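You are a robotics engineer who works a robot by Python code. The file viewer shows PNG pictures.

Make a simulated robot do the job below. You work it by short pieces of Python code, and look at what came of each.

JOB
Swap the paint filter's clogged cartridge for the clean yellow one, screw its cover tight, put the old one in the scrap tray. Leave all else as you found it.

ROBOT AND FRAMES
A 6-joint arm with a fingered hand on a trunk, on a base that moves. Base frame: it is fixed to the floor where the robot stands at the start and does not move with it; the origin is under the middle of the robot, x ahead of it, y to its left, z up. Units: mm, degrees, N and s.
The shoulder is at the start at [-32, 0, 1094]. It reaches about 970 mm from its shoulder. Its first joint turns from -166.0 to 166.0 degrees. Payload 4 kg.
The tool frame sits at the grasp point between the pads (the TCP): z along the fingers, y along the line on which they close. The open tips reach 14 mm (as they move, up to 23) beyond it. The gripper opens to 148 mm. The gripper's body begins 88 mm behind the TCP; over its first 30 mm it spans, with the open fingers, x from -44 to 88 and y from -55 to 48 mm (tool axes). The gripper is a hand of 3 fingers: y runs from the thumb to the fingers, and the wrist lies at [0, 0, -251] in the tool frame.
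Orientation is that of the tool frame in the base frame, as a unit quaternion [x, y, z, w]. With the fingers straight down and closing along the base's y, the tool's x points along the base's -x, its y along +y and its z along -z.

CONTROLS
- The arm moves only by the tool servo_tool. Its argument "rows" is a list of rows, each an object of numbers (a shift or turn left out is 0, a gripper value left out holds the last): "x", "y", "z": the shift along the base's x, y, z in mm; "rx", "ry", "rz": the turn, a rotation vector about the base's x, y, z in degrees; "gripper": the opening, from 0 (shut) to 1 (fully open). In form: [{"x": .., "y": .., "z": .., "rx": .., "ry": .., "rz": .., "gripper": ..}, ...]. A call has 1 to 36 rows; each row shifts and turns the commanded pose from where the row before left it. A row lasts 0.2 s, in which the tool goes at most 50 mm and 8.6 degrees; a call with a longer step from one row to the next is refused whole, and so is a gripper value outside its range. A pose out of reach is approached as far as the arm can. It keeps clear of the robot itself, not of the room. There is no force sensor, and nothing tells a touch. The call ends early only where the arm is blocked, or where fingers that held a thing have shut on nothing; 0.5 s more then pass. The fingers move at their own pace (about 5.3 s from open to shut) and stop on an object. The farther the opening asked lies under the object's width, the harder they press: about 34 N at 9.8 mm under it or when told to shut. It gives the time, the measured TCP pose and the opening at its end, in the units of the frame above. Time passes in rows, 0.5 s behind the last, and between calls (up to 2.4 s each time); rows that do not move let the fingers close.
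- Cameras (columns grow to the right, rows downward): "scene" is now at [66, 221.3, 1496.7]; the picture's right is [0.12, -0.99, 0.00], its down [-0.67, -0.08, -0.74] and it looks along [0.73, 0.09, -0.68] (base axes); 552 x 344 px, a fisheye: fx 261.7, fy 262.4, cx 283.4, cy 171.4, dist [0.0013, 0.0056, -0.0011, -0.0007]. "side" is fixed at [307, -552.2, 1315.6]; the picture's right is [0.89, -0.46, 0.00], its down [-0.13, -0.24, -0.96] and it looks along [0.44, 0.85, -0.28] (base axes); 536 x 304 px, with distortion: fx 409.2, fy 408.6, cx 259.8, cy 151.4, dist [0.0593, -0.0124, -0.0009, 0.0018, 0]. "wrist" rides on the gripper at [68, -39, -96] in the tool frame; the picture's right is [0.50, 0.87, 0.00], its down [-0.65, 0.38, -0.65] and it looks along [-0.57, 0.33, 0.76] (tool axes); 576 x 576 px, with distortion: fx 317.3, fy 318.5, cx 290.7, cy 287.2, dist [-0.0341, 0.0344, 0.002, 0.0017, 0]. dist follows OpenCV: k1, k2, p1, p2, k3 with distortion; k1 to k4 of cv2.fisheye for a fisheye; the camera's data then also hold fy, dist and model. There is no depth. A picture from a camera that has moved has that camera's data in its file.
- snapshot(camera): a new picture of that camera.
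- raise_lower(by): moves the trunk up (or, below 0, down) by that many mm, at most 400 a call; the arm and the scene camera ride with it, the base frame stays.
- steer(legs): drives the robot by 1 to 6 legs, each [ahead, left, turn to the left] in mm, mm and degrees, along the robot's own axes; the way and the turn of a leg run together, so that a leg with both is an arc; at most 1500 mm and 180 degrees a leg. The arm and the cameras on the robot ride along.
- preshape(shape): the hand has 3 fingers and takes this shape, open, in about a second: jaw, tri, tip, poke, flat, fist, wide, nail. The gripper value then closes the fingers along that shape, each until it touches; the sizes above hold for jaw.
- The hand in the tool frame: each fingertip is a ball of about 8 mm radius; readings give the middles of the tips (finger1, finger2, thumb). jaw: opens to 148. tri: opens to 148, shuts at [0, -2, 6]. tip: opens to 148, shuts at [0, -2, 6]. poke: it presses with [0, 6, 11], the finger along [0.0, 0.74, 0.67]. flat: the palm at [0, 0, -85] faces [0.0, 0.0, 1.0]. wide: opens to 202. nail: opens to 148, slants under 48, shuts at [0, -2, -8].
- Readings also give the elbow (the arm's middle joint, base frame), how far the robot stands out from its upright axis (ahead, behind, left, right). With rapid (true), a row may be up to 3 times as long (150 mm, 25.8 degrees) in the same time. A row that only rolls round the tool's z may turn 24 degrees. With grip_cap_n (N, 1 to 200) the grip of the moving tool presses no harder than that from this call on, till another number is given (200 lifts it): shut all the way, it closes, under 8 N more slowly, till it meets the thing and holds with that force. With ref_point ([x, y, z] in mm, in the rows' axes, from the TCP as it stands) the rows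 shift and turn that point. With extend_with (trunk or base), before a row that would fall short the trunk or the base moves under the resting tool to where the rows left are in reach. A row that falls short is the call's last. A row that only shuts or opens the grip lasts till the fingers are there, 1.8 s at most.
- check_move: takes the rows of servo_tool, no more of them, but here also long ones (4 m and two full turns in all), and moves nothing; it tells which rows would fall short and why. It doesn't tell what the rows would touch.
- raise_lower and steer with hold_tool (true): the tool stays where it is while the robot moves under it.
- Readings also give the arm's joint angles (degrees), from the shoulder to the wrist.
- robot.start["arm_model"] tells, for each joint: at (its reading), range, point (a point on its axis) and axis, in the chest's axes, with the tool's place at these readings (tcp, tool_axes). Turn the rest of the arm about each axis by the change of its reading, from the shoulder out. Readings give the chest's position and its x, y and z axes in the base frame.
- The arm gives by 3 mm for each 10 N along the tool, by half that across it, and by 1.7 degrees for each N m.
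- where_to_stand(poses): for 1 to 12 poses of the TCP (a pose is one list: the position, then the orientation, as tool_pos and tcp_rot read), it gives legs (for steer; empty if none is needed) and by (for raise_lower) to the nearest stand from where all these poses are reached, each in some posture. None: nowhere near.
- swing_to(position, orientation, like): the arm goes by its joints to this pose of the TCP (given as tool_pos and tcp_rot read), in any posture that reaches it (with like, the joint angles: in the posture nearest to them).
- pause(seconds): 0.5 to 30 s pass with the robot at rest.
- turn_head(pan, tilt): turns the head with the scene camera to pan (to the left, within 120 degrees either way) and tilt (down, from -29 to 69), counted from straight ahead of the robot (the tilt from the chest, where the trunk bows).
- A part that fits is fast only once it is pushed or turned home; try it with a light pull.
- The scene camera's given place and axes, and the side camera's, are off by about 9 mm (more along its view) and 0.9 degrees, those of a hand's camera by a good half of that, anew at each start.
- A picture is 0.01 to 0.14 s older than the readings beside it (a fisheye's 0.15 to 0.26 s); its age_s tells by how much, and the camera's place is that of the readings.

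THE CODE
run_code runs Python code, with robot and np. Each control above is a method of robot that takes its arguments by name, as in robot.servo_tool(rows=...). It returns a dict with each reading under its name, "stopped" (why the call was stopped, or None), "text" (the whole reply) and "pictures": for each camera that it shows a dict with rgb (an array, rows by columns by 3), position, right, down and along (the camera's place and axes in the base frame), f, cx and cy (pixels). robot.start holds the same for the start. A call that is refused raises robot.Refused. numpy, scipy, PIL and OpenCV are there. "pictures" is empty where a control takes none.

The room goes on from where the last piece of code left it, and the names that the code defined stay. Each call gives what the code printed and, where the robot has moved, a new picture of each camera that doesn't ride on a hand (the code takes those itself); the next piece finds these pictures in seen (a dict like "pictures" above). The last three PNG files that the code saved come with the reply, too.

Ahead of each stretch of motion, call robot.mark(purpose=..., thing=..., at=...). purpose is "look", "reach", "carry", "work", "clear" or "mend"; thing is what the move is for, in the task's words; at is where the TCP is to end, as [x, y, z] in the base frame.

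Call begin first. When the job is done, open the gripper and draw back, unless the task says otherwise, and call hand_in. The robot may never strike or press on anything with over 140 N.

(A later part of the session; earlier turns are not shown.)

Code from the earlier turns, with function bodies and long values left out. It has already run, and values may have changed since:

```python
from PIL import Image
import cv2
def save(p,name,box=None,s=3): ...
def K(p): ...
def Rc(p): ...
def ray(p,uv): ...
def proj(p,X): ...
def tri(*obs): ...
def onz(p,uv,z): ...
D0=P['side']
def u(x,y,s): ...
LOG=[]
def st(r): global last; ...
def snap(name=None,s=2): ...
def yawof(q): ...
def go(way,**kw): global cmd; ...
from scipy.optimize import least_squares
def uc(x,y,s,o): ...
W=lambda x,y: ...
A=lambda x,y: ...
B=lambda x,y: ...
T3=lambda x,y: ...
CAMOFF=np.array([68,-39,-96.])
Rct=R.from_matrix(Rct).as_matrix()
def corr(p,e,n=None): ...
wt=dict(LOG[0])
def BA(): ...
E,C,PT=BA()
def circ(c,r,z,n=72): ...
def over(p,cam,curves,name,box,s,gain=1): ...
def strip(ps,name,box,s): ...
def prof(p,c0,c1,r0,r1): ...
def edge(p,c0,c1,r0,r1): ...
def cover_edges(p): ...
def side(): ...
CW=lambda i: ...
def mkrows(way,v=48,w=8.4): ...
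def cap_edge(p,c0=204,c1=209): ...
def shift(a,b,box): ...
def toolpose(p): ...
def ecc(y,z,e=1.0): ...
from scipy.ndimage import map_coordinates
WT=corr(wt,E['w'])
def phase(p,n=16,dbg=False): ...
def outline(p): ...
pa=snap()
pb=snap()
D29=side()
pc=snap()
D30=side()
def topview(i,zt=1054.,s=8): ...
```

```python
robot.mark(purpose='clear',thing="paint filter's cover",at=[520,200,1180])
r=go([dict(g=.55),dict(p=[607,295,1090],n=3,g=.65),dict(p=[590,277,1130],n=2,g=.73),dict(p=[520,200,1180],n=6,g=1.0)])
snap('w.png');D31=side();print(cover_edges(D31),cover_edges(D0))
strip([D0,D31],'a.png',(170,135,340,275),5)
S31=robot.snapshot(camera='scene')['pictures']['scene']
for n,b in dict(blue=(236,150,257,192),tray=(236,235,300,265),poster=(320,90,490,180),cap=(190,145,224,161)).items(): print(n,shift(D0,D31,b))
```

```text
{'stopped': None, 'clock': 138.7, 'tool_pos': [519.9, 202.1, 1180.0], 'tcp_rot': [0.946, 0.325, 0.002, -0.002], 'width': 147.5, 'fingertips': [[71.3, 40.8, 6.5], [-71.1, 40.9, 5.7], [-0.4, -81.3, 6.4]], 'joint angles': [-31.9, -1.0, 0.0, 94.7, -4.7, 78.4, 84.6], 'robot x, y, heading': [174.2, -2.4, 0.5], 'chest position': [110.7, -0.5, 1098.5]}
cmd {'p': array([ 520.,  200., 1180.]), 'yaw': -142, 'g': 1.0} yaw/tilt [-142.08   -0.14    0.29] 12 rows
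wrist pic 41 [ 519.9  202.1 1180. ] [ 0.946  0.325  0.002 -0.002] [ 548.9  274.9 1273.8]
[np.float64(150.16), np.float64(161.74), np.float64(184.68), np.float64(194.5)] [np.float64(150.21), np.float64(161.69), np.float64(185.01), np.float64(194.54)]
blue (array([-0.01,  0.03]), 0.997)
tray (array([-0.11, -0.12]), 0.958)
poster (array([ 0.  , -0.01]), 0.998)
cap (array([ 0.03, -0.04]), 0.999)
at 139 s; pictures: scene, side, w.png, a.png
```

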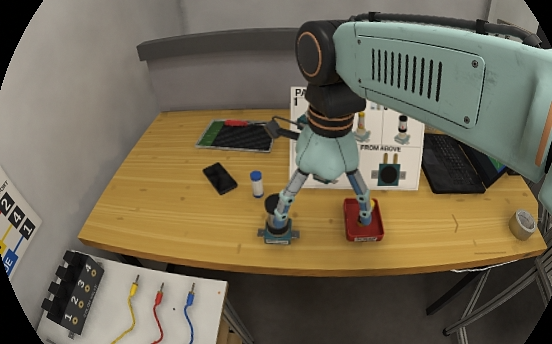

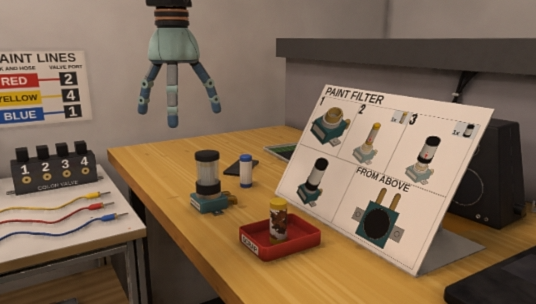

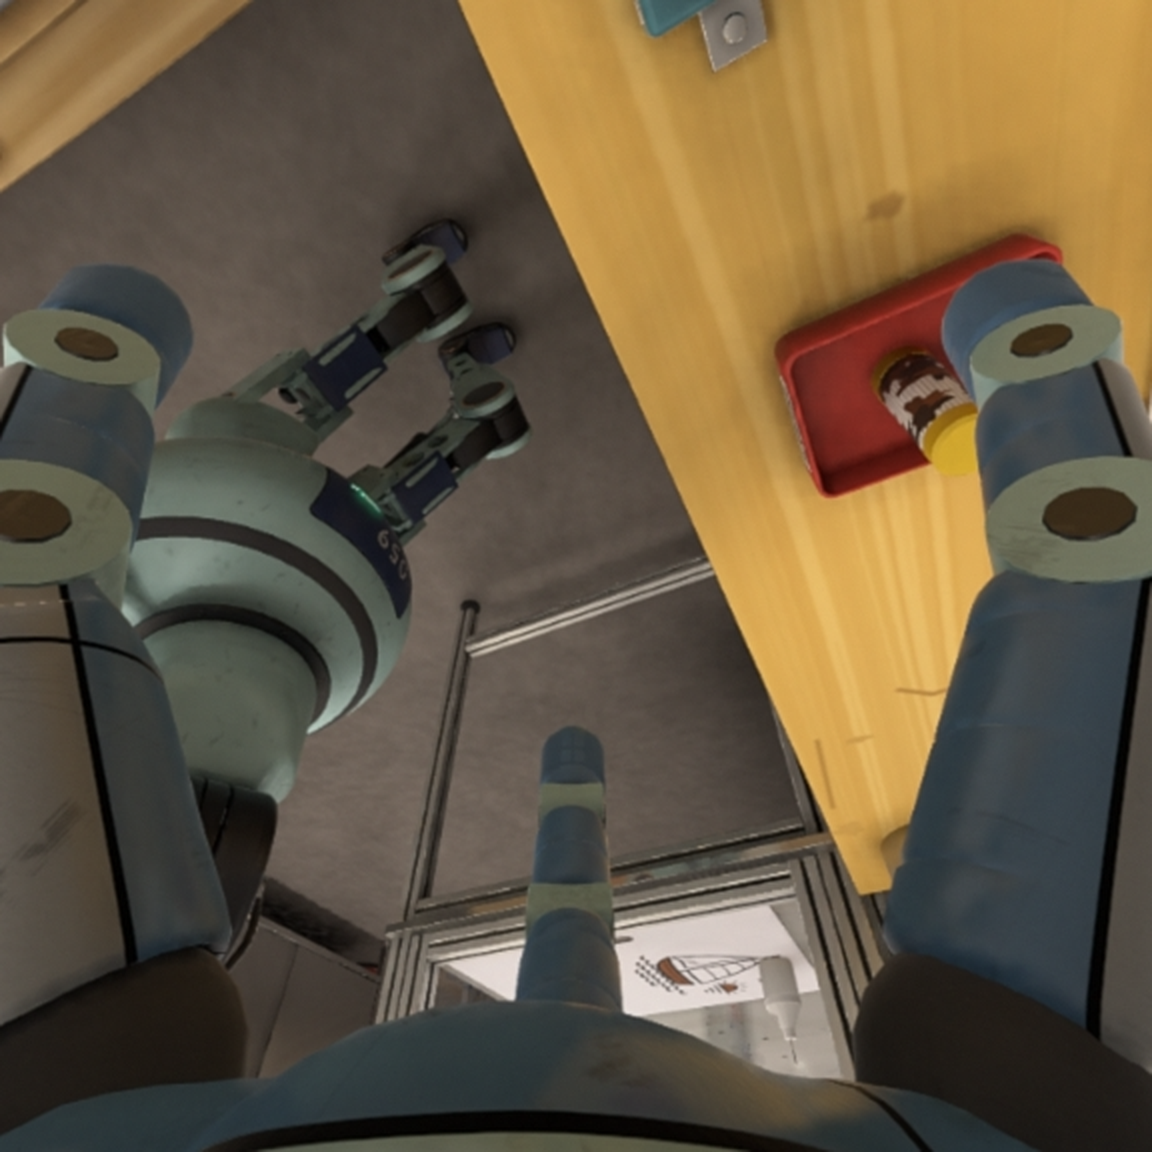

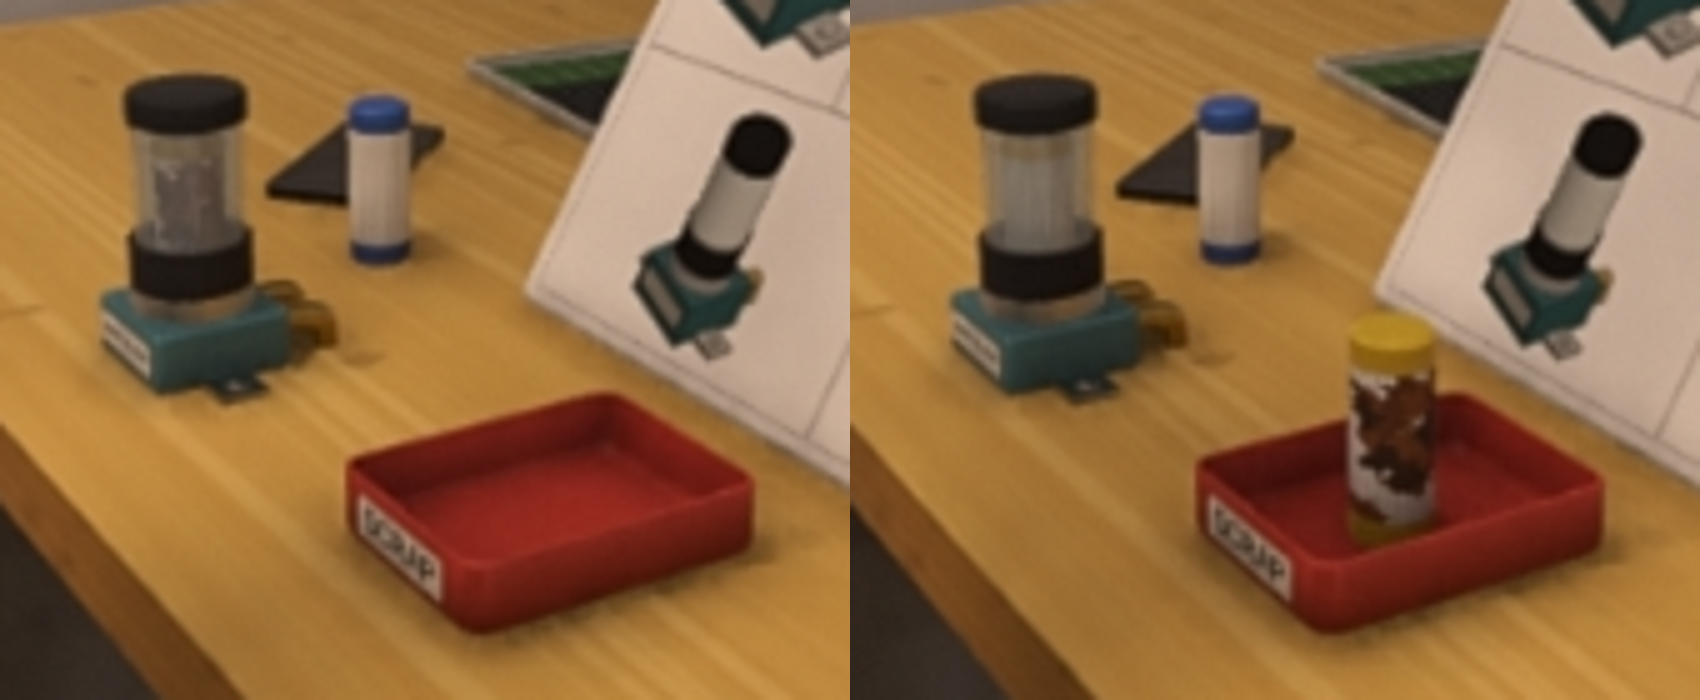

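Request:
hand_in()

```text
Handed in.
```

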